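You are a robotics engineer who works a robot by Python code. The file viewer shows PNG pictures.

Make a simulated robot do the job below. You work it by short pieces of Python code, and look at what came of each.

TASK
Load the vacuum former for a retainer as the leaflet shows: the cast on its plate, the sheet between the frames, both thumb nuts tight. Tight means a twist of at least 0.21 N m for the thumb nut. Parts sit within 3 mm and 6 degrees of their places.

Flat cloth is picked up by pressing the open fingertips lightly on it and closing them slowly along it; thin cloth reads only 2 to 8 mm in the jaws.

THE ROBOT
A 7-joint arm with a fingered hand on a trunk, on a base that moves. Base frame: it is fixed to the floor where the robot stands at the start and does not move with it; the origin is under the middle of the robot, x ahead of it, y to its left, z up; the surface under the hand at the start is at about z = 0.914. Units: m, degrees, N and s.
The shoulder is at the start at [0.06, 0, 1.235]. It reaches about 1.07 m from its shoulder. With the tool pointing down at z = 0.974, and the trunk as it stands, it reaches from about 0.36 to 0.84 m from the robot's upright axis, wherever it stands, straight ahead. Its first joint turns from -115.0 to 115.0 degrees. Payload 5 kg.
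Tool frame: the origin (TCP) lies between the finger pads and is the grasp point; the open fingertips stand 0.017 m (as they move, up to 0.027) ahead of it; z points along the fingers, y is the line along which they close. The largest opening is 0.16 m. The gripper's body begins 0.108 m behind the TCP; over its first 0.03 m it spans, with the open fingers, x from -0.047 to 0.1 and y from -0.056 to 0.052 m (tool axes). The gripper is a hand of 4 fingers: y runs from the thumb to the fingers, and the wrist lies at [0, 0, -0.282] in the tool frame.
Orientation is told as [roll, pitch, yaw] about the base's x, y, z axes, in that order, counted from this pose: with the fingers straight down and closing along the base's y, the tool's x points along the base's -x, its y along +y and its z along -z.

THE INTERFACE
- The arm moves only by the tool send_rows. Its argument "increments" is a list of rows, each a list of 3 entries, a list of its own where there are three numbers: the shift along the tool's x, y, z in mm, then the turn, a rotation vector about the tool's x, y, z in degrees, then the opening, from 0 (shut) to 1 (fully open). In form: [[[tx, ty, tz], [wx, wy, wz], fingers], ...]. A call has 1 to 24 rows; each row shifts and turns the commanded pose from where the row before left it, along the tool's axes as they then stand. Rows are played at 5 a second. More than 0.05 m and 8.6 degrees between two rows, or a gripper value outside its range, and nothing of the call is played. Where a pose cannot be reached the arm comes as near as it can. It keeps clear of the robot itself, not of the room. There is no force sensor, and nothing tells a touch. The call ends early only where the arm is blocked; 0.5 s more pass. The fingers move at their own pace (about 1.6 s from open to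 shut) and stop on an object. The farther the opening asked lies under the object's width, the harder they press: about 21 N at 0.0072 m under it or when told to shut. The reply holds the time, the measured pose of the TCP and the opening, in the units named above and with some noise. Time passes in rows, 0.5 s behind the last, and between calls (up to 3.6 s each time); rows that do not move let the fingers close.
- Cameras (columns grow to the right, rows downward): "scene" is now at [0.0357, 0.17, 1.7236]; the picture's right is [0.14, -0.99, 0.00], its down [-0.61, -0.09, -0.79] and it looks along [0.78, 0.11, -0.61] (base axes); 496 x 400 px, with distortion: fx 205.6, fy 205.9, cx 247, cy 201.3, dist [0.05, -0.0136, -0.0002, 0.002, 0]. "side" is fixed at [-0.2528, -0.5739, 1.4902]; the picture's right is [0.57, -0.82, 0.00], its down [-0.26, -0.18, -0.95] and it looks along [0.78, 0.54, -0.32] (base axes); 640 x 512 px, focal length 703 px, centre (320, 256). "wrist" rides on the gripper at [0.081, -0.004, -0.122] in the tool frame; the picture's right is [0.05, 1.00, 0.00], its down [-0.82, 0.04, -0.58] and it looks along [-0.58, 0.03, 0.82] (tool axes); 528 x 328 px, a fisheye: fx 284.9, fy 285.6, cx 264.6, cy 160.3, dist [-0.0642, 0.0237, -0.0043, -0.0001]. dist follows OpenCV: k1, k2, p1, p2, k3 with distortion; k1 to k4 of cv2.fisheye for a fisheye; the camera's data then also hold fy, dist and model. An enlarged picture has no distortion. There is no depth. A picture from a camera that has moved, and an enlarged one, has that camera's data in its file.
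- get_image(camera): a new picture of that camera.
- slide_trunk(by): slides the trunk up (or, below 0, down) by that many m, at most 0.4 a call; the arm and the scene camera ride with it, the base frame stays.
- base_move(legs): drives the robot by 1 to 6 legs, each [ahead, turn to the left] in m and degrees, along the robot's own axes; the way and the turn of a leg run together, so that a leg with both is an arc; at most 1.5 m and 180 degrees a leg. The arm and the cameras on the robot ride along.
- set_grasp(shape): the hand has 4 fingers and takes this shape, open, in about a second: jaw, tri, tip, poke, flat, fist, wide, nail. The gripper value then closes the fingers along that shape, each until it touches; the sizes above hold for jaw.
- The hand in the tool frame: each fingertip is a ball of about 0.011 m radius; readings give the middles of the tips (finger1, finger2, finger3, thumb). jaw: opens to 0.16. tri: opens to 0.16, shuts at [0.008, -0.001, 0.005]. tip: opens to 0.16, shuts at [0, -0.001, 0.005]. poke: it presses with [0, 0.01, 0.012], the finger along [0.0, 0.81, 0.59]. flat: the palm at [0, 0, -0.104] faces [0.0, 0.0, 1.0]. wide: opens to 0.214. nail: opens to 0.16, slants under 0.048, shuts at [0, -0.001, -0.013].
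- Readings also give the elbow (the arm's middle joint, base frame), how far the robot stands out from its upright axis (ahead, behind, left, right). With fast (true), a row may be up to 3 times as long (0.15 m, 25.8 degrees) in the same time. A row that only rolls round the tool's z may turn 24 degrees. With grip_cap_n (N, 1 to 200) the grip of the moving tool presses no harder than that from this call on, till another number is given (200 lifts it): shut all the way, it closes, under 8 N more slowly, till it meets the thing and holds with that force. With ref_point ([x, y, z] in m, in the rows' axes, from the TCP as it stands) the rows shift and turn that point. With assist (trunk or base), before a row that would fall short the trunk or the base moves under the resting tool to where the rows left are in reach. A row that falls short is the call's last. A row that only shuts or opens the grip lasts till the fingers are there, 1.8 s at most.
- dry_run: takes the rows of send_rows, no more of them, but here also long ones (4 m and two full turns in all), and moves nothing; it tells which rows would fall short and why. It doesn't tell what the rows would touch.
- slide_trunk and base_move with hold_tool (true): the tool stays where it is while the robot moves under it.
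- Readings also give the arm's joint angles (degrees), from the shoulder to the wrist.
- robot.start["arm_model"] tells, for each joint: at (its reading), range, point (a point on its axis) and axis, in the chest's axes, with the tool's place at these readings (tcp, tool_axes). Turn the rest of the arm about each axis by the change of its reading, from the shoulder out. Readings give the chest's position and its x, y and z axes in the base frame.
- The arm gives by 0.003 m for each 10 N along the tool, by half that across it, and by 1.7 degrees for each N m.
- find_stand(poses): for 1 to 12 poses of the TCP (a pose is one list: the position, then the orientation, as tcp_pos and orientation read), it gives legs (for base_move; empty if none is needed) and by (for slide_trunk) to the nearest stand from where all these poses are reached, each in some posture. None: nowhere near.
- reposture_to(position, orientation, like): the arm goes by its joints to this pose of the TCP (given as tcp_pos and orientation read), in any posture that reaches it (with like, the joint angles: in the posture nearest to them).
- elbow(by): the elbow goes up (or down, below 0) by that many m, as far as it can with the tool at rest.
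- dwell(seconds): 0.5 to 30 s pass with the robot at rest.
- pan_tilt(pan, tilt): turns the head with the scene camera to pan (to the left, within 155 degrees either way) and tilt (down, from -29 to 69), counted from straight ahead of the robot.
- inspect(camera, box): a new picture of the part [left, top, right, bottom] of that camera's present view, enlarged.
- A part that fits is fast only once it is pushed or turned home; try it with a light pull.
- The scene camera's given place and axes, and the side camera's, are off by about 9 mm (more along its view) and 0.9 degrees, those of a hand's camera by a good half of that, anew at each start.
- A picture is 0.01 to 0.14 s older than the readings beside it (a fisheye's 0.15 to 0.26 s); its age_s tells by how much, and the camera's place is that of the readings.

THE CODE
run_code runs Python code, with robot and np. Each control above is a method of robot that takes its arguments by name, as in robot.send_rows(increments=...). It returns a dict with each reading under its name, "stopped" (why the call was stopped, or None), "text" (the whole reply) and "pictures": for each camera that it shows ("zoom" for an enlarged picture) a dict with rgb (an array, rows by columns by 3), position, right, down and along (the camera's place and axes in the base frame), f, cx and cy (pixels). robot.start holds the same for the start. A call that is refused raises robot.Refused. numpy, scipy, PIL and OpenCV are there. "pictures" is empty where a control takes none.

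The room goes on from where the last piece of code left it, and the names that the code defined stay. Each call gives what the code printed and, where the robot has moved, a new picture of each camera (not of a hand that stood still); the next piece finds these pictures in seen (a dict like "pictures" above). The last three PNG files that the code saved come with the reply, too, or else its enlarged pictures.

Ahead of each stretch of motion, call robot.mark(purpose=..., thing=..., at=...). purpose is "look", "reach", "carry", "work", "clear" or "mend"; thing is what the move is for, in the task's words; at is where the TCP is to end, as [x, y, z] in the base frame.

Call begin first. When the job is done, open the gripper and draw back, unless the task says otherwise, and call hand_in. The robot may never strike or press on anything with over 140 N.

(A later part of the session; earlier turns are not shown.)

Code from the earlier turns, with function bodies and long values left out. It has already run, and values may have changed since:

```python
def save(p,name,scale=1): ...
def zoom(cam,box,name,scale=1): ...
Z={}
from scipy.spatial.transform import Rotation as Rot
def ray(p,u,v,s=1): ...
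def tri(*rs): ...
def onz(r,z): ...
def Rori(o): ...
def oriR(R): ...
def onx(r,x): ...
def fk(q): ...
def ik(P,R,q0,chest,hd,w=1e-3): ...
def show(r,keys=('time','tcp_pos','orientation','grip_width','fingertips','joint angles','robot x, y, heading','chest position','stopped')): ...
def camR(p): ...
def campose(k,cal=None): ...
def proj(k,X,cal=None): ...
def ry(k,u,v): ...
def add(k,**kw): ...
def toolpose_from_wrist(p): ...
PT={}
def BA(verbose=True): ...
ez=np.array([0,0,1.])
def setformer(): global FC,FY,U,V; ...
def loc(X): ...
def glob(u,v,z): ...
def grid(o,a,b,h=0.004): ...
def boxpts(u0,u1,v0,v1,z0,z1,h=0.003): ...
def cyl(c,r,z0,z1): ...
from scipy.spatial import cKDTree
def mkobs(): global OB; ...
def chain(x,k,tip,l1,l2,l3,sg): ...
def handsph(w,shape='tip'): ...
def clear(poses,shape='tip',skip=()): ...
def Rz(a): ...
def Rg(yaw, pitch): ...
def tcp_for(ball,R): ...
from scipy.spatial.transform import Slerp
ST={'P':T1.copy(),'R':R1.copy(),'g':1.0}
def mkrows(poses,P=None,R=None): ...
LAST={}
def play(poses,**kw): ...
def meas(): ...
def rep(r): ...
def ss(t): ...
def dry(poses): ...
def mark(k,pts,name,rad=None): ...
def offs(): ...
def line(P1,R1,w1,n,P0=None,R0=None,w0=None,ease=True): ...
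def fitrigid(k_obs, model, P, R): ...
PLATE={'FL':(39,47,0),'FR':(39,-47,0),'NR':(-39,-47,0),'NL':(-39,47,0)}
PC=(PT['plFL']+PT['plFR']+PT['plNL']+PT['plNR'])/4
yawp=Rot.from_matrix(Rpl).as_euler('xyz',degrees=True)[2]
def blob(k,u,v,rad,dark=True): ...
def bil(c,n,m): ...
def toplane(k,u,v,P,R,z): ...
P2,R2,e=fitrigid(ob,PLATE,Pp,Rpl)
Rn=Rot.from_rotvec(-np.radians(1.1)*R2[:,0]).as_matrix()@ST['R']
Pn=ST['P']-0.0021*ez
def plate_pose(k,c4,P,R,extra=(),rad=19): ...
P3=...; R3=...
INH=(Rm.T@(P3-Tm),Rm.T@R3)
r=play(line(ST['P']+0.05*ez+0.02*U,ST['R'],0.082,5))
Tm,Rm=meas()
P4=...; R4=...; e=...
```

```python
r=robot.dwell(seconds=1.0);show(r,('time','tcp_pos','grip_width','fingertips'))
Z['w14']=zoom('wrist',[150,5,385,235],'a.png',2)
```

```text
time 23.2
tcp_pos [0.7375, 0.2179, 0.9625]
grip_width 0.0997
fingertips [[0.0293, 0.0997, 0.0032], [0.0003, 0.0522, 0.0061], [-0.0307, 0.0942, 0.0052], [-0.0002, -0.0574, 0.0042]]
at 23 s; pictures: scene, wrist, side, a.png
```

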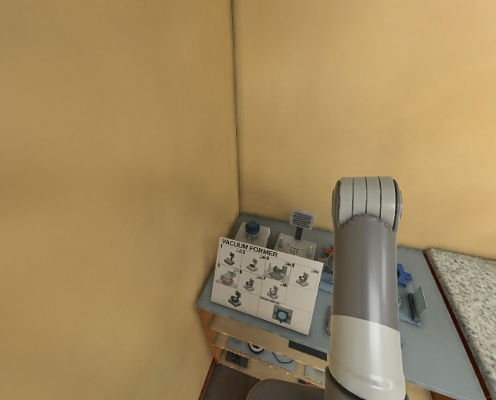

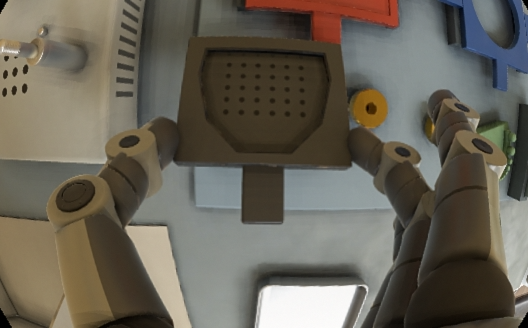

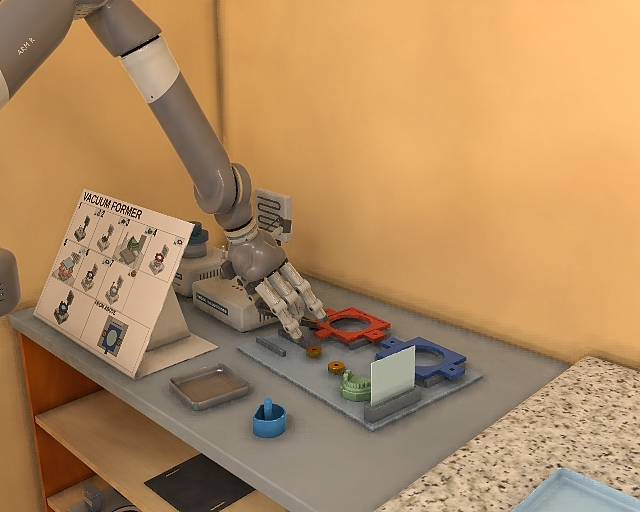

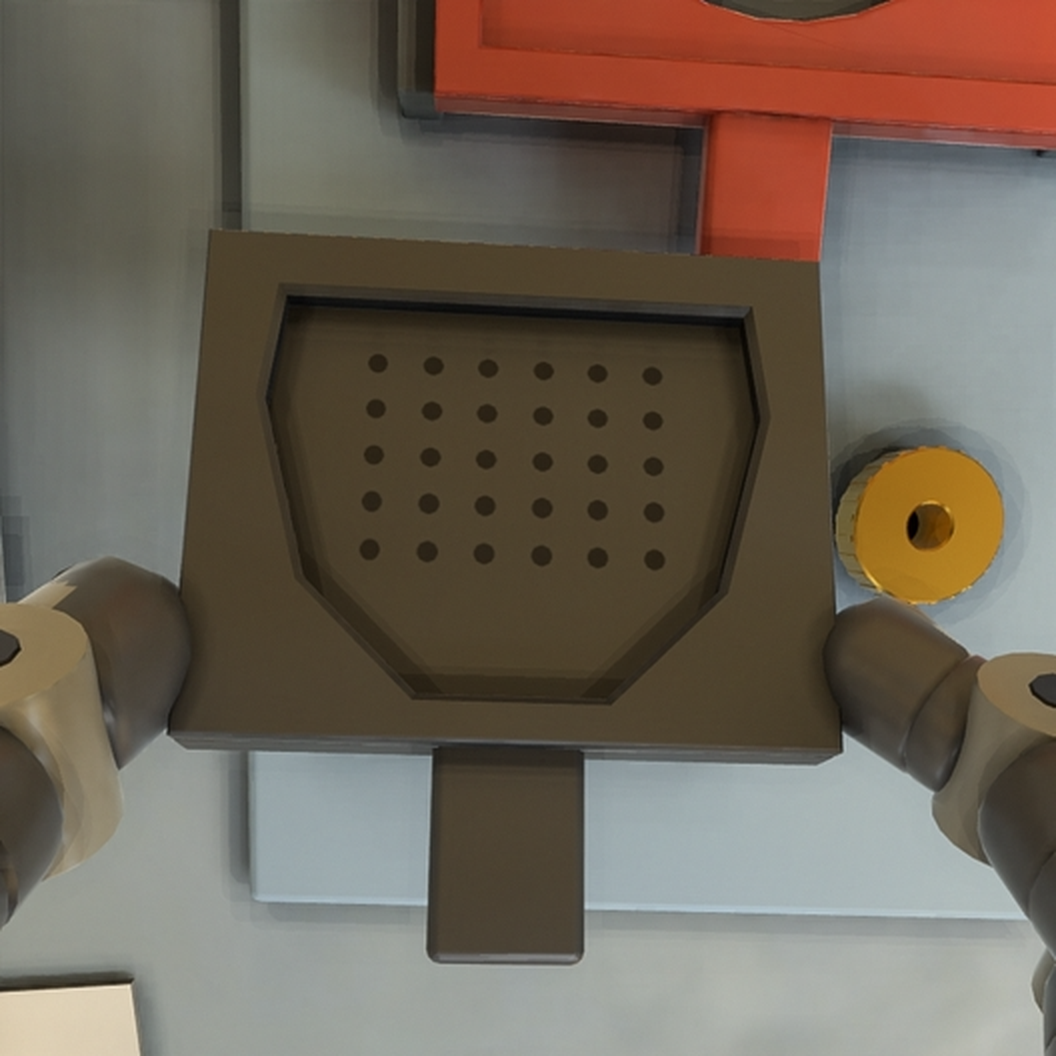

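```python
Tm,Rm=meas()
P5,R5,e=plate_pose('w14',[(378,363),(652,376),(369,549),(654,560)],P4,R4,[('FL',209,229),('FR',819,263),('NR',842,750),('NL',168,732)],17)
print(P5,Rot.from_matrix(R5).as_euler('xyz',degrees=True),e);print((np.array(r['fingertips'])@Rm.T+Tm-P5)@R5*1000)
print([ (P5+R5@np.array(p)/1000).round(4) for p in [(39,47,-12),(39,-47,-12)]])
print(Tm,oriR(Rm),r['joint angles'])
Z['s16']=zoom('side',[215,225,365,365],'a.png',1.7)
Z['w15']=zoom('wrist',[20,90,220,290],'b.png',2)
```

```text
[0.7663 0.2153 0.9526] [  0.2916  23.6816 -14.7603] 2.4009744852292556
[[  -7.3831 -103.0211   21.0743]
 [ -24.5061  -55.7364   -2.9387]
 [ -46.9929  -97.8478  -24.0761]
 [ -24.7293   53.8747   -4.1148]]
[array([0.8083, 0.2529, 0.9262]), array([0.7842, 0.1621, 0.9257])]
[0.7403 0.2187 0.964 ] [  1.1528  23.0294 165.2982] [-1.6, 43.6, -19.3, 114.4, 85.4, 11.8, 5.4]
at 23 s; pictures: a.png, b.png
```

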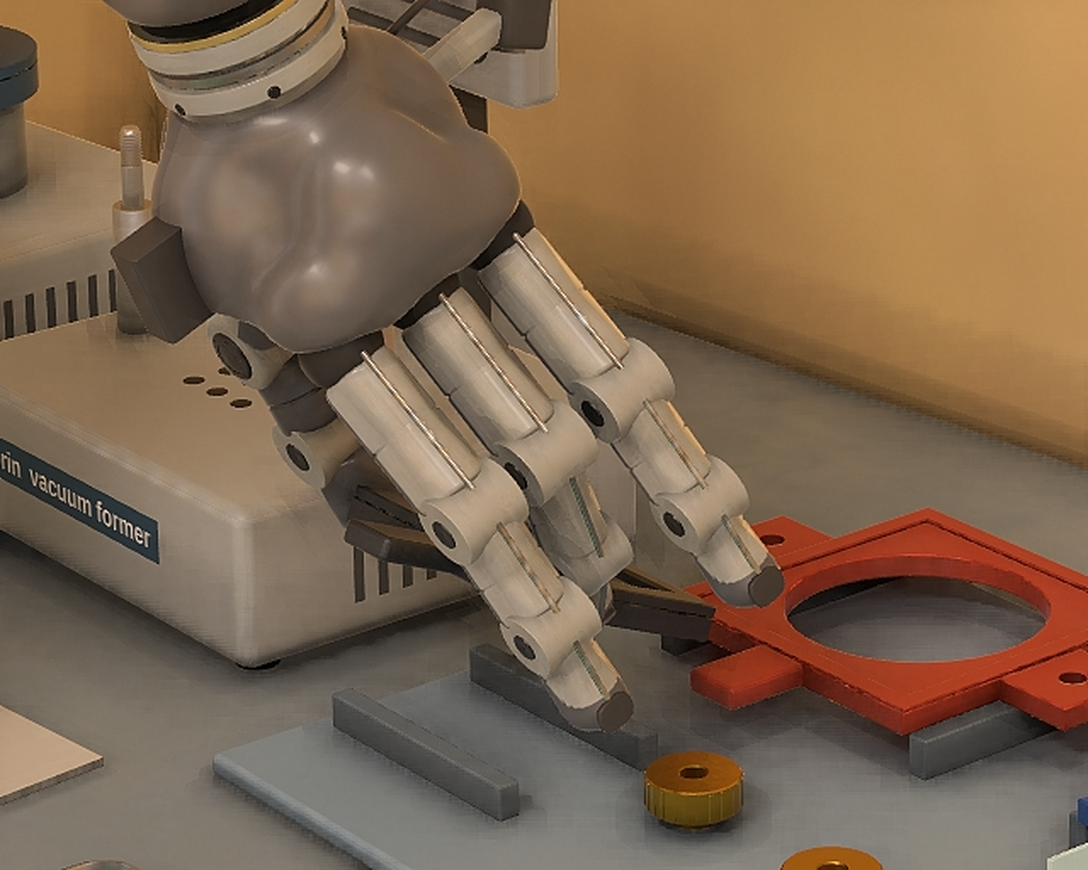

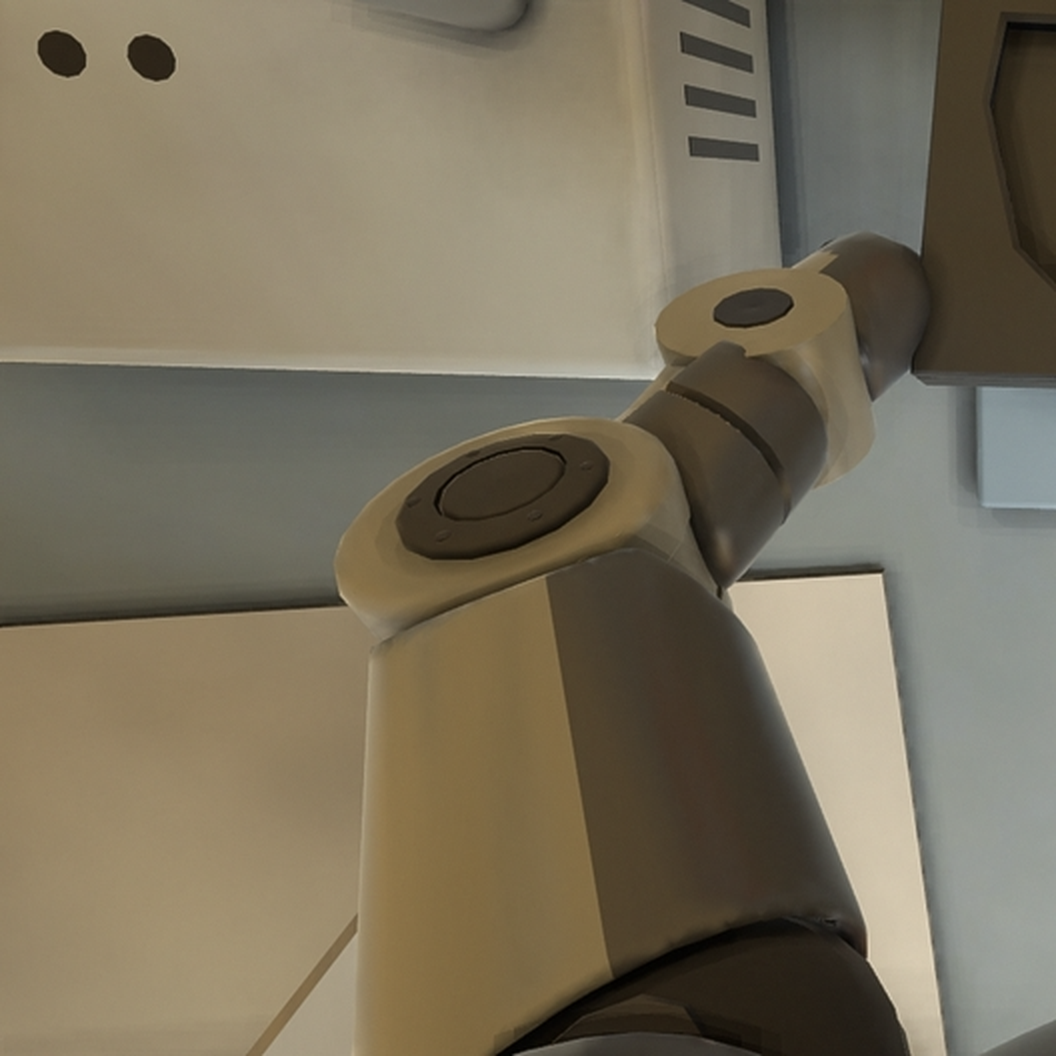

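```python
def intool(k,u,v,x):
    Tk,Rk=toolpose_from_wrist(Z[k]);o,d=ry(k,u,v);o=Rk.T@(o-Tk);d=Rk.T@d;return o+d*(x-o[0])/d[0]
for n,a in {'f1 DIP':('w13',521,350,.0435),'f1 PIP':('w13',617,482,.044),'f2 DIP':('w13',237,505,.0135),'t DIP':('w15',753,307,.0145),'t PIP':('w15',502,493,.017)}.items(): print(n,intool(*a))
def links(x,P,rr):
    out=[]
    for i in range(len(P)-1):
        for t in np.linspace(0,1,9): out.append([x,*(np.array(P[i])*(1-t)+np.array(P[i+1])*t),rr[i]*(1-t)+rr[i+1]*t])
    return out
f1=links(.03,[(.036,-.109),intool('w13',617,482,.044)[1:],intool('w13',521,350,.0435)[1:],(.0997,.003)],[.014,.0145,.013,.011])
th=links(0,[(-.04,-.11),intool('w15',502,493,.017)[1:],intool('w15',753,307,.0145)[1:],(-.0574,.004)],[.017,.018,.016,.0115])
for p in (20,23,26,28):
    R=Rot.from_rotvec(np.radians(1.1)*-U).as_matrix()@Rg(FY,p);P=glob(-25,0,11.5)-R@np.array([0,-.0018,.005])
    for nm,S in (('f1',np.array(f1)),('thumb',np.array(th))):
        d=OB['posts'].query(S[:,:3]@R.T+P)[0]-S[:,3];print(p,nm,round(d.min()*1000,1),S[d.argmin()])
    print(clear([(P,R,.088)])['leaflet'])
```

```text
f1 DIP [ 0.0435  0.0823 -0.0322]
f1 PIP [ 0.044   0.0646 -0.0659]
f2 DIP [ 0.0135  0.061  -0.0234]
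t DIP [ 0.0145 -0.065  -0.0249]
t PIP [ 0.017  -0.0719 -0.0648]
20 f1 -5.1 [ 0.03    0.0866 -0.0234  0.0125]
20 thumb 11.9 [ 0.     -0.0593 -0.0032  0.0126]
(np.float64(45.5), 0, (0, 0, -282))
23 f1 -3.9 [ 0.03    0.0866 -0.0234  0.0125]
23 thumb 12.0 [ 0.     -0.0574  0.004   0.0115]
(np.float64(32.2), 0, (0, 0, -282))
26 f1 -2.5 [ 0.03    0.0866 -0.0234  0.0125]
26 thumb 12.0 [ 0.     -0.0574  0.004   0.0115]
(np.float64(18.9), 0, (0, 0, -282))
28 f1 -1.7 [ 0.03    0.0888 -0.019   0.0123]
28 thumb 12.1 [ 0.     -0.0574  0.004   0.0115]
(np.float64(10.2), 0, (0, 0, -282))
at 23 s; pictures: none, as the robot has not moved
```

```python
Rpl0=Rz(yawp)
def pl(X): return (Rpl0.T@(np.array(X)-PC)*1000).round(1)
for p in [(334,694),(350,688),(503,787),(519,781),(470,651),(486,644)]: print(p,pl(onz(ry('s15',*p),PC[2]-0.012)))
for k,p in [('s1',(693,408)),('s1',(753,431)),('s1',(793,420)),('w6',(277,423)),('w6',(379,430)),('s1',(482,662)),('s1',(975,510)),('s1',(90,457))]: print(k,p,loc(onz(ry(k,*p),FC[2])).round(1))
print('red handle end',[pl(onz(ry('w5',*p),0.9105)) for p in [(742,148),(903,152)]],'handle end',[pl(onz(ry('w5',*p),0.9083)) for p in [(399,991),(540,994)]])
print('coil',loc(PT['coil']), 'pinch',pl(Tm+Rm@np.array([0,-.0026,.005])))
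```

```text
(334, 694) [-31.5  45.6 -12. ]
(350, 688) [-25.   46.1 -12. ]
(503, 787) [-30.7 -43.9 -12. ]
(519, 781) [-24.4 -43.7 -12. ]
(470, 651) [ 22.   44.4 -12. ]
(486, 644) [ 29.4  45.5 -12. ]
s1 (693, 408) [80.9 15.2  0. ]
s1 (753, 431) [ 82.6 -11.8   0. ]
s1 (793, 420) [ 96.9 -11.9   0. ]
w6 (277, 423) [82.  14.4  0. ]
w6 (379, 430) [ 82.2 -14.1   0. ]
s1 (482, 662) [ -73.9 -105.9    0. ]
s1 (975, 510) [  91.6 -102.8    0. ]
s1 (90, 457) [-73.7  93.4   0. ]
red handle end [array([ 52.4, -30.9,  -1.8]), array([ 53.2, -52.6,  -1.8])] handle end [array([-68.4,  10.7,  -4. ]), array([-67.9, -10.7,  -4. ])]
coil [ 74.2737  39.7144 184.7597] pinch [-7.4  2.  47.1]
at 23 s; pictures: none, as the robot has not moved
```

```python
def plg(u,v,z): return PC+Rpl0@np.array([u,v,z])/1000
PIN=np.array([0,-.0026,.005])
dP,dR=offs()
Rn=Rz(yawp+5-Rot.from_matrix(R5).as_euler('xyz',degrees=True)[2])@ST['R']
def cmd(ball,R): return ball-R@PIN-dP
way=[(-14,4,42),(-20,7,35),(-22,7,27),(-24,7,18),(-26,7,9),(-27.5,7,2),(-28,7,-2),(-28,7,-3.6)]
Rs=Slerp([0,1],Rot.from_matrix([ST['R'],Rn]))
poses=[(cmd(plg(*w),Rs(min(1,(i+1)/2)).as_matrix()),Rs(min(1,(i+1)/2)).as_matrix(),0.082) for i,w in enumerate(way)]
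OB['former']=cKDTree(boxpts(-76,95,-104,100,-55,0,.003))
print(clear([(p,R,.104) for p,R,w in poses]))
robot.mark(purpose='mend',thing='plate',at=poses[-1][0].round(4).tolist())
r=play(poses);rep(r)
Z['w16']=zoom('wrist',[150,5,385,235],'a.png',2);Z['s17']=zoom('side',[235,280,335,360],'b.png',1.7)
```

```text
{'leaflet': (np.float64(22.6), 7, (0, 0, -282)), 'heater': (np.float64(157.3), 0, (86, -4, -128)), 'posts': (np.float64(72.4), 0, (0, -64, 4)), 'former': (np.float64(21.6), 4, (0, -62, -19)), 'sheet': (np.float64(180.7), 0, (-30, 121, -12))}
t 25.1 tcp [0.7202, 0.2282, 0.9133] [1.6, 23.3, 169.6] w 0.0996 q [-7.2, 50.9, -25.2, 116.4, 113.0, 20.9, -26.3] stop None
 tips [0.0003, 0.0522, 0.0061] [-0.0002, -0.0574, 0.0042]  cam-derived minus commanded mm [-0.03  0.01  0.82] rot [-0.02 -0.18 -0.13] read-cmd [-0.3  0.4 -0.5] chest [0.1082, 0.3789, 1.3026]
at 25 s; pictures: scene, wrist, side, a.png, b.png
```

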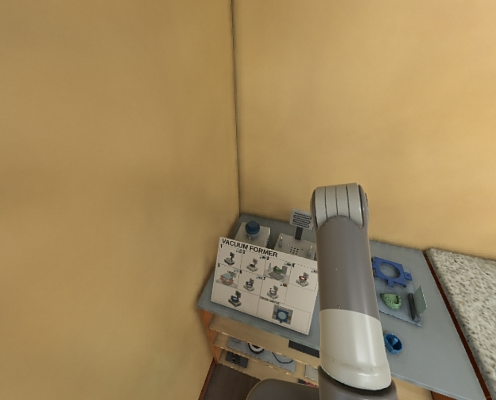

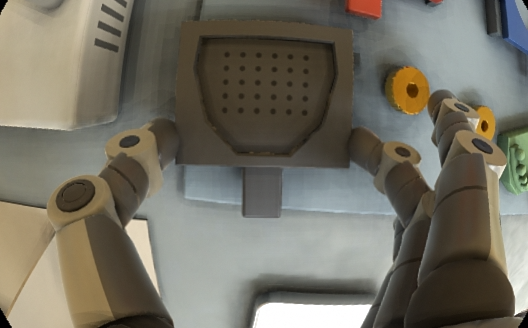

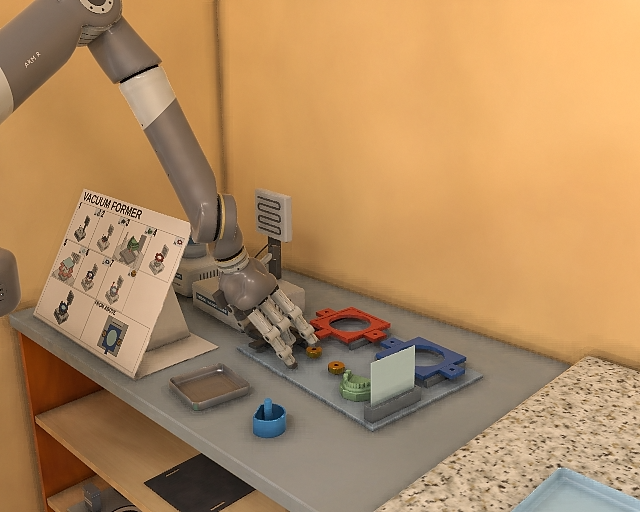

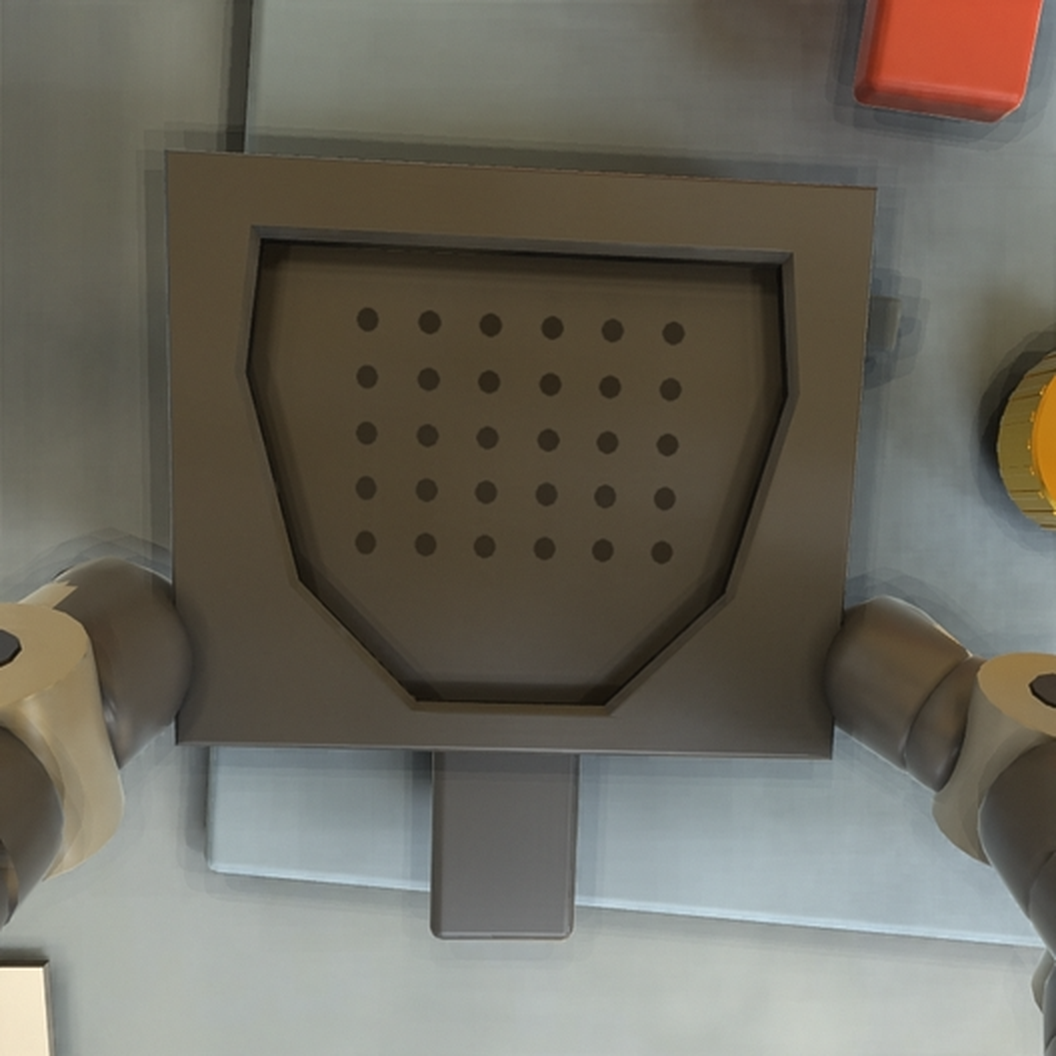

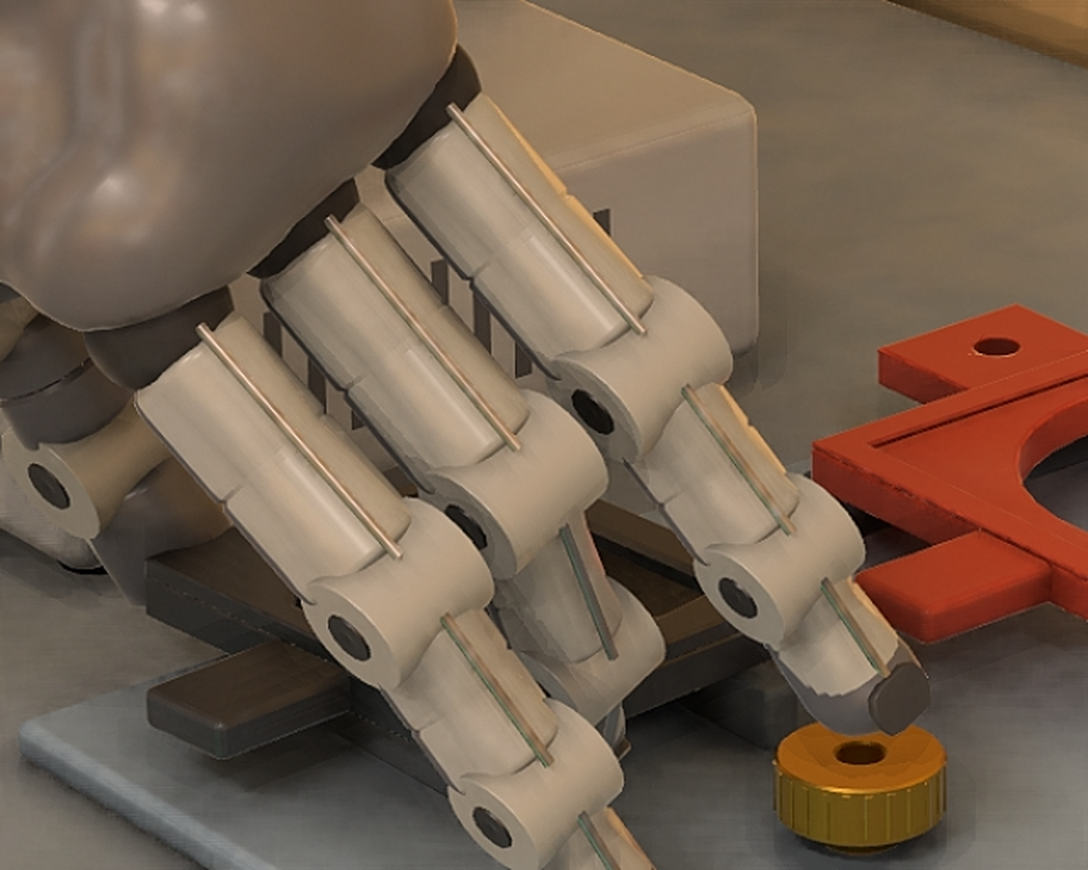

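```python
P6,R6,e=plate_pose('w16',[(367,319),(673,333),(366,542),(662,552)],PC,Rpl0,[('FL',166,151),('FR',877,188),('NR',831,758),('NL',177,743)])
print(pl(P6),Rot.from_matrix(R6).as_euler('xyz',degrees=True),e)
yaw6=Rot.from_matrix(R6).as_euler('xyz',degrees=True)[2]
def Rj(yaw): return Rori([0,0,yaw-90])   # fingers on the far side, camera on the left
Rt=Rj(yaw6); Pt=P6+Rz(yaw6)@np.array([-14.5,1.5,0])/1000;Pt[2]=PC[2]+0.045
Rmid=Slerp([0,1],Rot.from_matrix([ST['R'],Rt]))(0.35).as_matrix()
Pmid=Pt+0.02*ez+0.012*U-0.012*V
A=[(ST['P'],ST['R'],0.108)]+line(ST['P']+0.015*ez,ST['R'],0.108,2,w0=.108,ease=False)
A+=line(Pmid,Rmid,0.125,4,P0=A[-1][0],w0=.108,ease=False)
B=line(Pt,Rt,0.124,8,P0=Pmid,R0=Rmid,w0=.16,ease=False)
print(clear(A),clear([(Pmid,Rmid,.16)]+B,'jaw'),sep='\n');dry(A+B)
```

```text
[-4.5  8.8  0.4] [ -0.2154   2.8691 -10.5289] 1.2655573218646623
{'leaflet': (np.float64(22.6), 0, (0, 0, -282)), 'heater': (np.float64(125.9), 6, (86, -4, -128)), 'posts': (np.float64(83.4), 2, (0, -66, 4)), 'former': (np.float64(20.1), 0, (0, -66, 4)), 'sheet': (np.float64(178.1), 4, (-30, 121, -12))}
{'leaflet': (np.float64(28.6), 2, (0, -85, -19)), 'heater': (np.float64(108.8), 8, (30, 74, -62)), 'posts': (np.float64(64.1), 8, (30, 71, -35)), 'former': (np.float64(35.2), 0, (0, -92, 4)), 'sheet': (np.float64(207.4), 0, (-30, 88, -17))}
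max step 13.58649248334536 8.090239463081422 15
every row is in reach
fingertips at the last pose, as now bent (base frame): [[0.836, 0.241, 0.954], [0.785, 0.22, 0.951], [0.82, 0.183, 0.952], [0.676, 0.241, 0.953]]
at 25 s; pictures: scene, wrist, side
```

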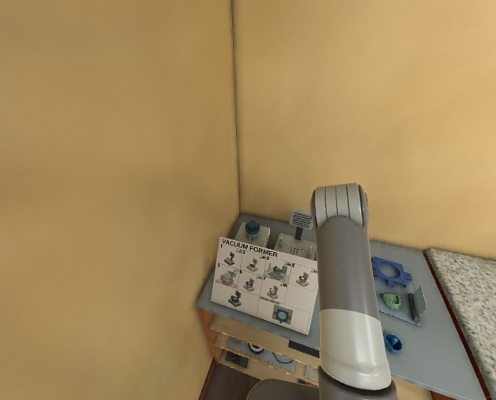

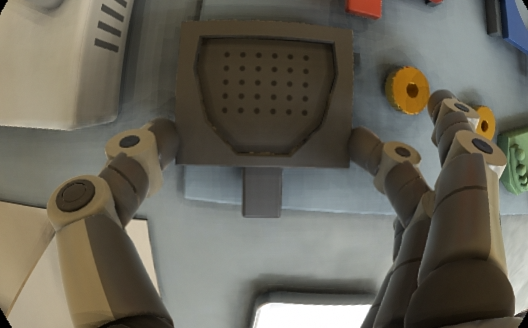

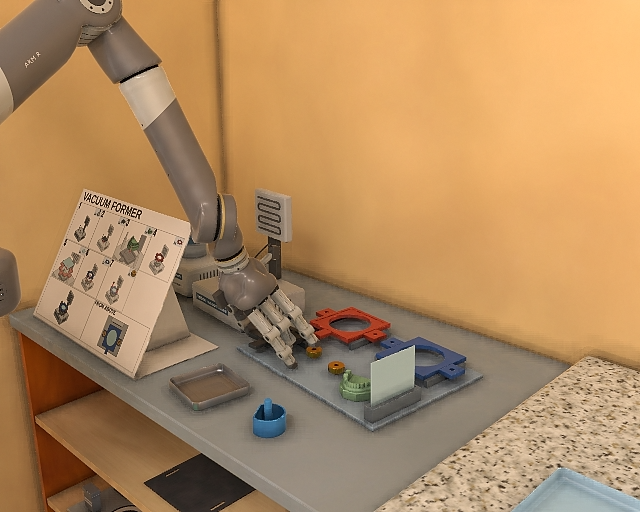

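```python
Pd=ST['P']-0.002*ez
A=[(Pd,ST['R'],0.082),(Pd,ST['R'],0.110)]+A[1:]
robot.mark(purpose='mend',thing='plate',at=Pt.round(4).tolist())
r=play(A);show(r,('fingertips','grip_width'))
r=robot.set_grasp(shape='jaw');ST['g']=1.0;show(r,('fingertips','tcp_pos'))
r=play(B);rep(r);print(r['fingertips'])
Z['w17']=zoom('wrist',[130,40,400,310],'a.png',2);Z['s18']=zoom('side',[225,260,345,365],'b.png',1.7)
```

```text
fingertips [[0.03, 0.1223, -0.0129], [0.0004, 0.0726, 0.0056], [-0.0299, 0.1252, -0.0149], [-0.0007, -0.0753, 0.0043]]
grip_width 0.1223
fingertips [[0.0297, 0.0918, 0.0059], [-0.0002, 0.0903, 0.0062], [-0.0304, 0.0918, 0.0063], [-0.0004, -0.0902, 0.0049]]
tcp_pos [0.7409, 0.2155, 0.9763]
t 30.7 tcp [0.7354, 0.2303, 0.9558] [0.2, 0.2, -100.5] w 0.1261 q [-3.2, 51.8, -23.7, 94.2, 17.4, 46.9, -37.6] stop None
 tips [-0.0007, 0.0737, 0.0063] [0.0001, -0.0766, 0.0038]  cam-derived minus commanded mm [ 2.14  0.98 -0.63] rot [ 0.18 -0.11 -0.07] read-cmd [ 1.9 -0.2 -1.5] chest [0.1082, 0.378, 1.3049]
[[0.0301, 0.0722, 0.0059], [-0.0007, 0.0737, 0.0063], [-0.03, 0.0716, 0.0068], [0.0001, -0.0766, 0.0038]]
at 31 s; pictures: scene, wrist, side, a.png, b.png
```

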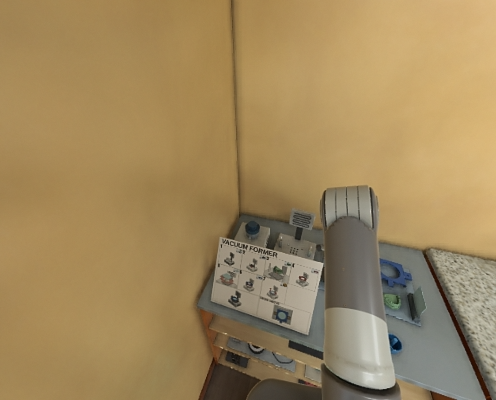

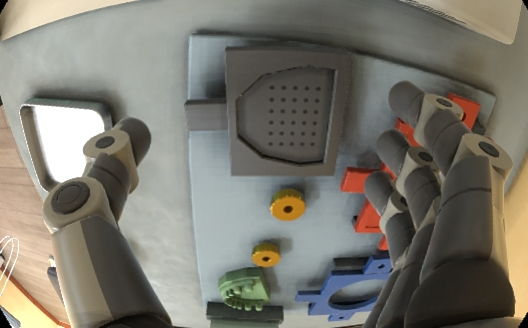

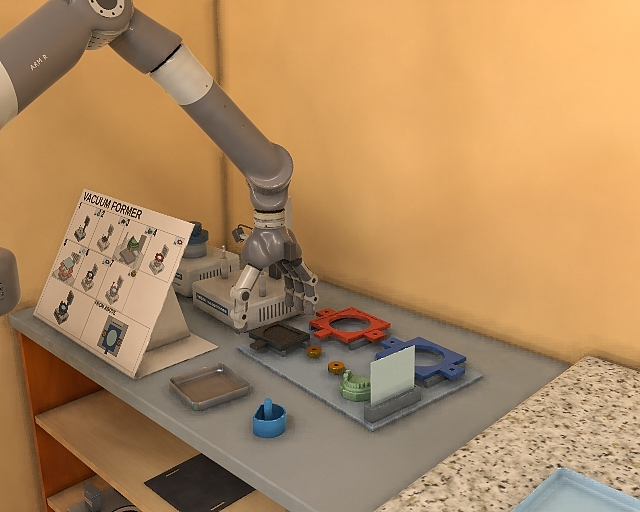

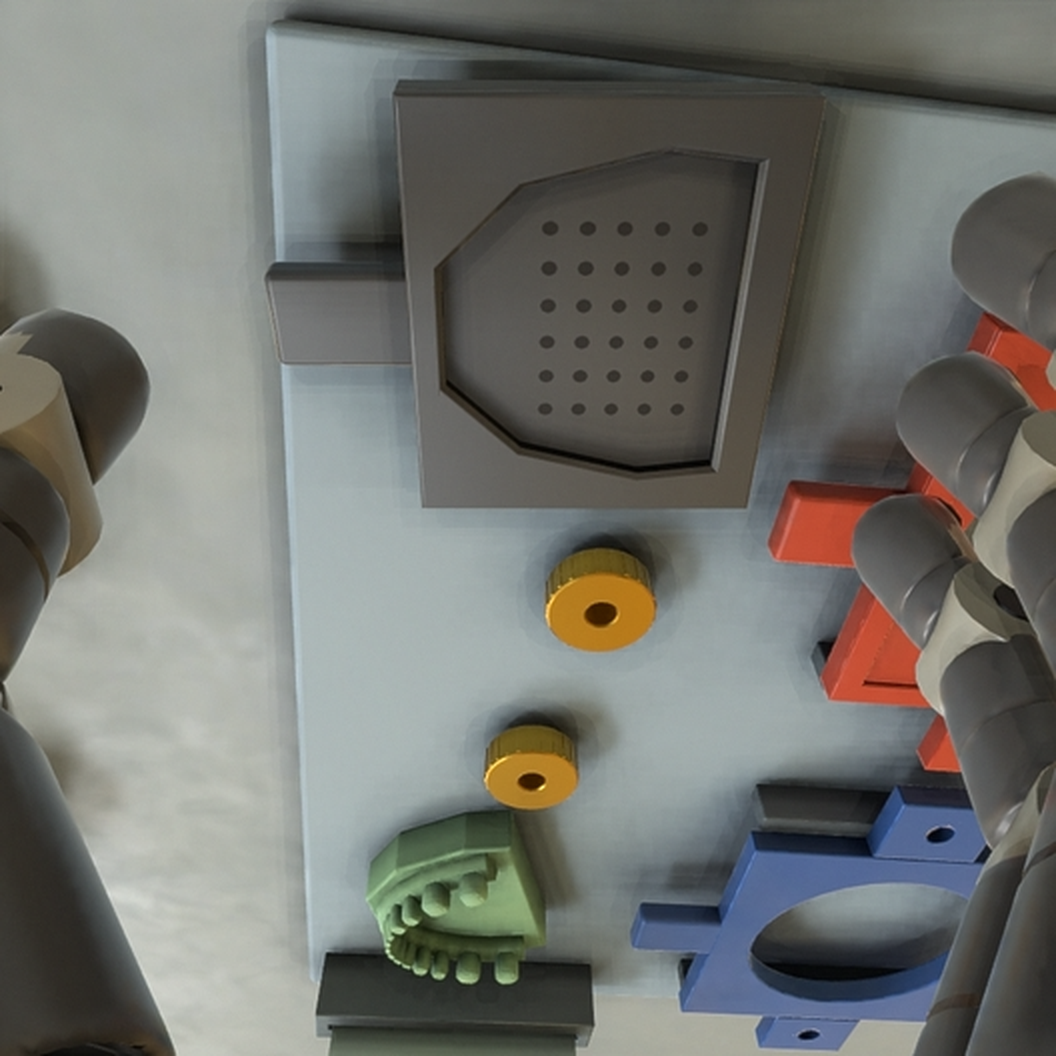

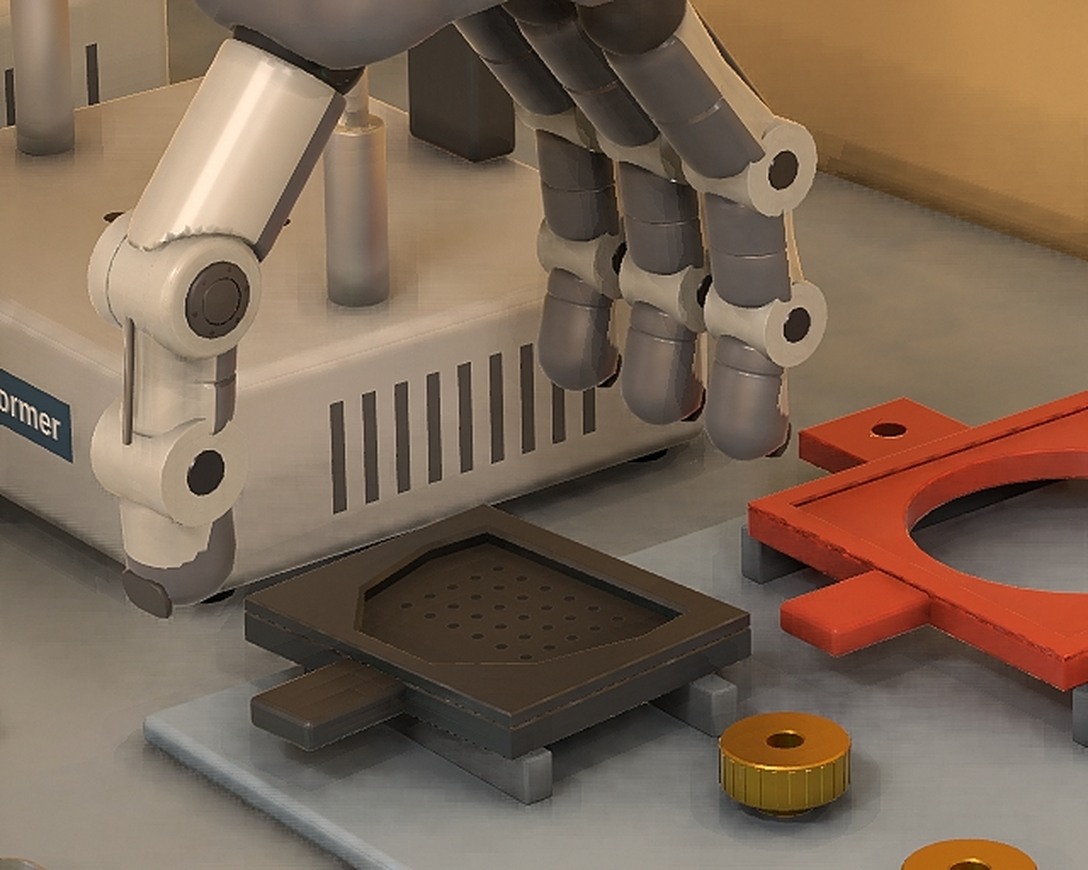

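```python
add('w17',nut1=(601,613),nut2=(531,781),bluHL=(940,833),bluHR=(808,1035),bluNL=(751,846),bluNR=(681,1011))
BA();setformer()
P7,R7,e=plate_pose('w17',[(700,229),(677,409),(550,228),(545,409)],P6,Rz(yaw6),[('FL',825,98),('FR',747,507),('NR',423,507),('NL',396,96)],13)
print(P7,pl(P7),Rot.from_matrix(R7).as_euler('xyz',degrees=True),e)
yaw7=Rot.from_matrix(R7).as_euler('xyz',degrees=True)[2]
Rt=Rz(yaw7)@Rot.from_euler('y',-2.5,degrees=True).as_matrix()@Rj(0)
mid=P7+Rz(yaw7)@np.array([-14.5,1.0,-5])/1000
Pt=mid-Rt@np.array([0,-.0015,.005])
tp=np.array([[.03,.0685,.0063],[0,.0685,.0063],[-.03,.0685,.0063],[0,-.0715,.0038]])@Rt.T+Pt
print((tp-P7)@Rz(yaw7)*1000,[pl(t) for t in tp])
dP,dR=offs()
poses=line(Pt-dP,dR.T@Rt,0.118,6);print(clear(poses,'jaw'))
```

```text
s [ 1.44   -4.913  -1.0531] [ 0.2792 -0.3002  0.075 ]
c [  4.2573  -4.3308 -15.1182] [-0.4652 -0.4193 -0.0096]
w [-4.2236  4.5824  0.5264] [0.3193 0.2552 0.4494]
rms 2.193536516973749 [('plNL', 'c2', array([ 1.1, -3.8])), ('t0_0', 's4', array([0.9, 5.6])), ('t0_1', 's4', array([-3.2,  5.2])), ('t0_2', 's4', array([-5.7,  3.5])), ('t0_3', 's4', array([ 9.7, -5.8])), ('t1_2', 's9', array([-5.4,  0.9])), ('t1_3', 's9', array([  2.4, -12.5])), ('nut1', 'w17', array([ 3.6, -1. ])), ('bluHR', 'w17', array([-4.3, -0.7])), ('bluNR', 'w17', array([-4.3, -1.1]))]
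pose errs [[ 0.11  0.01 -0.01 -0.1   0.27 -0.02]
 [-0.1  -0.02 -0.    0.08 -0.29  0.02]
 [ 0.02 -0.06  0.05  0.16  0.01 -0.08]
 [-0.08  0.09  0.01 -0.51 -0.59  1.21]
 [ 0.01 -0.36  0.16  0.36 -0.11  0.15]
 [ 0.03  0.33 -0.26 -0.06  4.18 -4.31]]
[0.7469 0.2217 0.9127] [-3.8  4.1  0.5] [-0.0402  0.1073 -8.4425] 2.0931039002506395
[[ 55.4901  31.      -3.2454]
 [ 55.4901   1.      -3.2454]
 [ 55.4901 -29.      -3.2454]
 [-84.4857   1.      -6.8545]] [array([47.5, 41.6, -2.8]), array([51.1, 11.8, -2.8]), array([ 54.7, -18. ,  -2.8]), array([-87.8,  -5.1,  -6.4])]
{'leaflet': (np.float64(60.8), 5, (26, -34, -125)), 'heater': (np.float64(109.5), 0, (30, 74, -62)), 'posts': (np.float64(64.3), 1, (30, 73, -55)), 'former': (np.float64(45.0), 0, (30, 72, 6)), 'sheet': (np.float64(267.5), 5, (-26, -34, -125))}
at 31 s; pictures: none, as the robot has not moved
```

```python
Pt=Pt+Rz(yaw7)@np.array([0,.002,0])
poses=line(Pt-dP,dR.T@Rt,0.118,6)
robot.mark(purpose='reach',thing='plate',at=Pt.round(4).tolist())
r=play(poses);rep(r)
Z['w18']=zoom('wrist',[110,30,420,270],'a.png',2);Z['s19']=zoom('side',[228,290,333,375],'b.png',1.7)
```

```text
t 32.4 tcp [0.7317, 0.2253, 0.9106] [2.3, 0.0, -98.7] w 0.1181 q [-0.3, 55.1, -20.1, 95.3, 21.6, 38.2, -39.7] stop None
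 tips [0.0005, 0.0698, 0.0061] [-0.0005, -0.0713, 0.004]  cam-derived minus commanded mm [ 0.36  0.84 -1.75] rot [ 0.15  0.24 -0.25] read-cmd [-0.4 -0.3 -2.8] chest [0.1079, 0.3781, 1.3049]
at 32 s; pictures: scene, wrist, side, a.png, b.png
```

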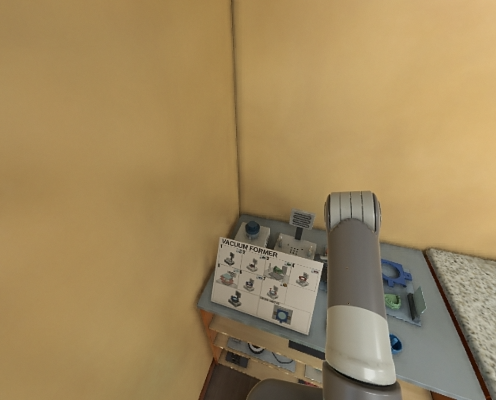

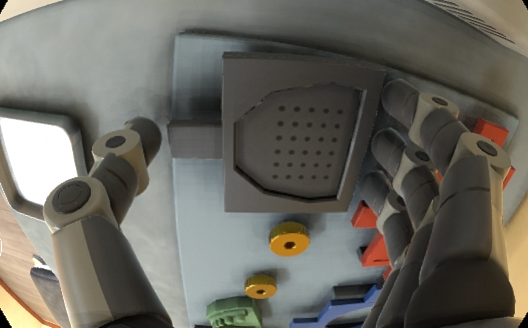

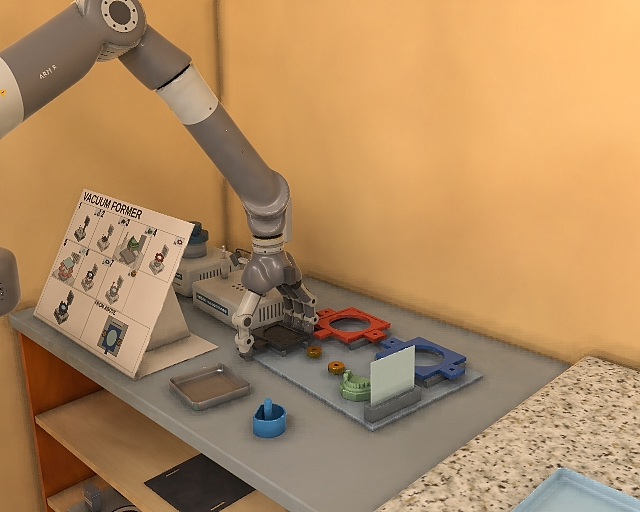

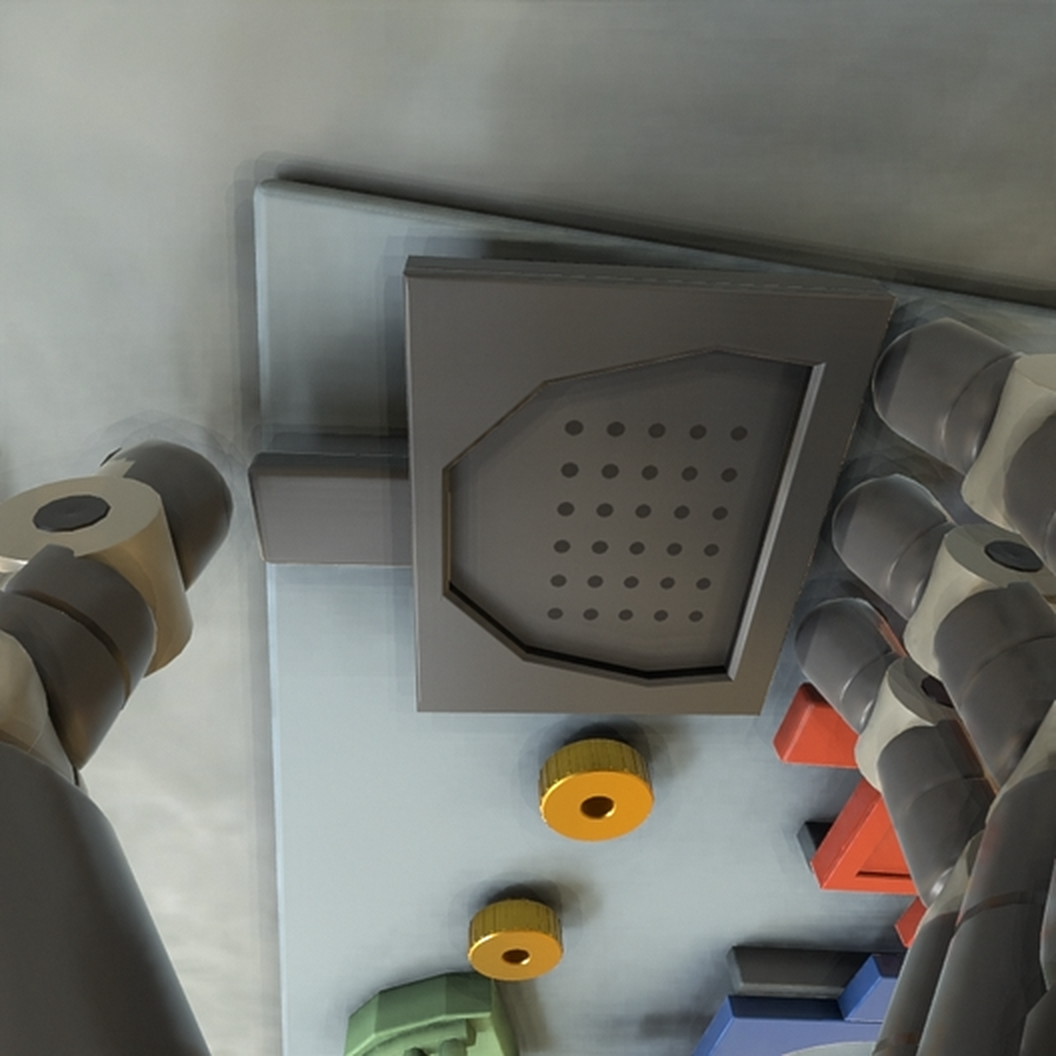

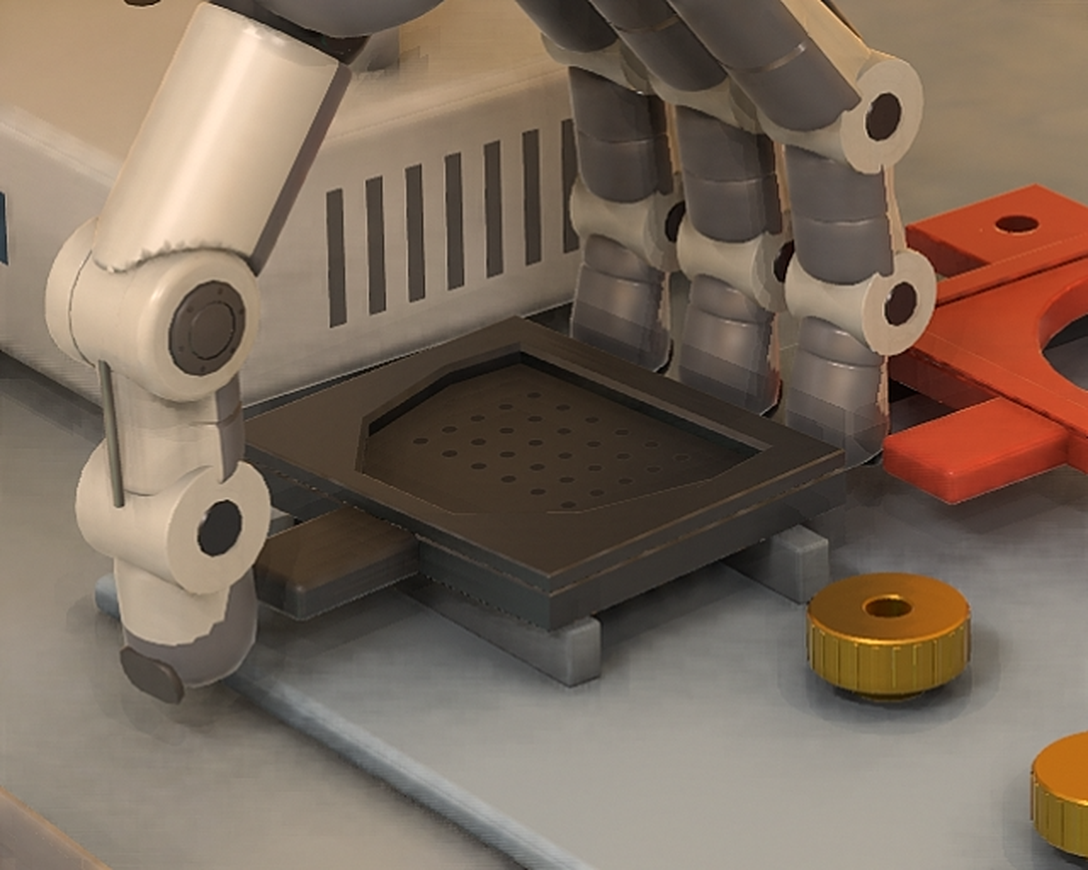

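```python
P8,R8,e=plate_pose('w18',[(739,433),(695,616),(574,428),(555,613)],P7,R7,[('FL',895,297),('FR',760,715),('NR',418,711),('NL',406,275)],13)
Tm,Rm=meas();print(P8,Rot.from_matrix(R8).as_euler('xyz',degrees=True),e);tp=np.array(r['fingertips'])@Rm.T+Tm;print((tp-P8)@R8*1000)
mark('s19',tp,'a.png',.011)
```

```text
[0.7467 0.2219 0.9128] [-0.1895 -0.182  -9.1939] 3.1327146975023084
[[ 53.7005  32.079   -4.8019]
 [ 55.1868   3.3924  -4.816 ]
 [ 55.5088 -27.4051  -5.2755]
 [-85.8843   0.9864  -7.6023]]
at 32 s; pictures: a.png
```

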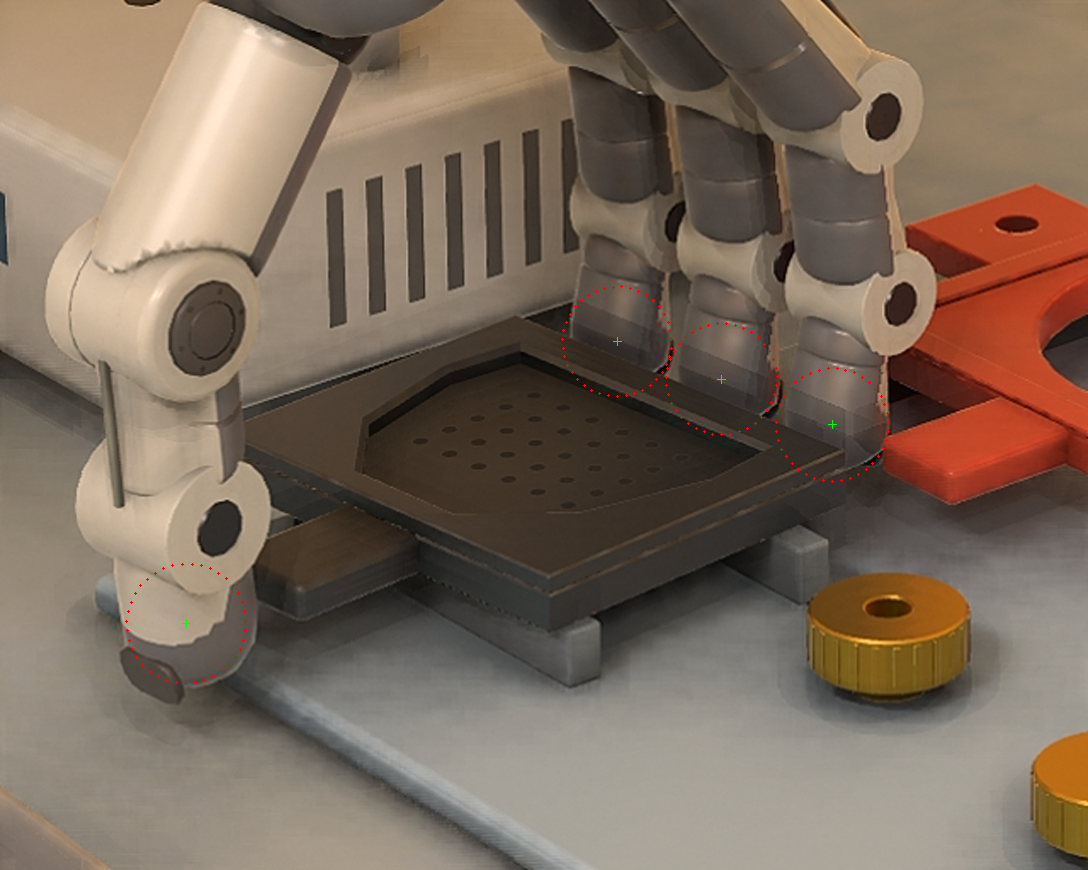

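```python
Pn=ST['P']+0.0013*ez
r=play([(Pn,ST['R'],0.114),(Pn,ST['R'],0.096),(Pn,ST['R'],0.096),(Pn,ST['R'],0.096)]);rep(r);print(r['fingertips'])
if 0.098<r['grip_width']<0.112:
    robot.mark(purpose='carry',thing='plate',at=glob(-15,0,16).round(4).tolist())
    Rn=Rz(-3)@ST['R']
    r=play(line(Pn+0.06*ez+0.004*U,Rn,0.096,6));rep(r);print(r['fingertips'])
Z['w19']=zoom('wrist',[130,30,400,240],'a.png',2);Z['s20']=zoom('side',[228,255,333,340],'b.png',1.7)
```

```text
t 34.1 tcp [0.7314, 0.2263, 0.9129] [2.2, -0.1, -98.7] w 0.1008 q [-0.4, 54.9, -20.2, 95.4, 21.5, 38.4, -39.6] stop None
 tips [-0.0004, 0.0612, 0.0054] [0.0, -0.0647, 0.0043]  cam-derived minus commanded mm [ 0.69  1.31 -0.79] rot [ 0.18  0.28 -0.38] read-cmd [-0.7  0.7 -1.8] chest [0.108, 0.3782, 1.3049]
[[0.0299, 0.0608, 0.0056], [-0.0004, 0.0612, 0.0054], [-0.03, 0.0609, 0.0062], [0.0, -0.0647, 0.0043]]
t 35.8 tcp [0.7356, 0.2249, 0.974] [2.4, -0.1, -101.2] w 0.0996 q [-3.8, 49.1, -24.8, 96.7, 19.1, 44.8, -37.9] stop None
 tips [-0.0004, 0.0612, 0.0054] [-0.0002, -0.0662, 0.0034]  cam-derived minus commanded mm [0.49 1.99 0.2 ] rot [0.18 0.06 0.02] read-cmd [-0.3  0.3 -0.7] chest [0.1081, 0.378, 1.3048]
[[0.0299, 0.0608, 0.0056], [-0.0004, 0.0612, 0.0054], [-0.0298, 0.0601, 0.006], [-0.0002, -0.0662, 0.0034]]
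at 36 s; pictures: scene, wrist, side, a.png, b.png
```

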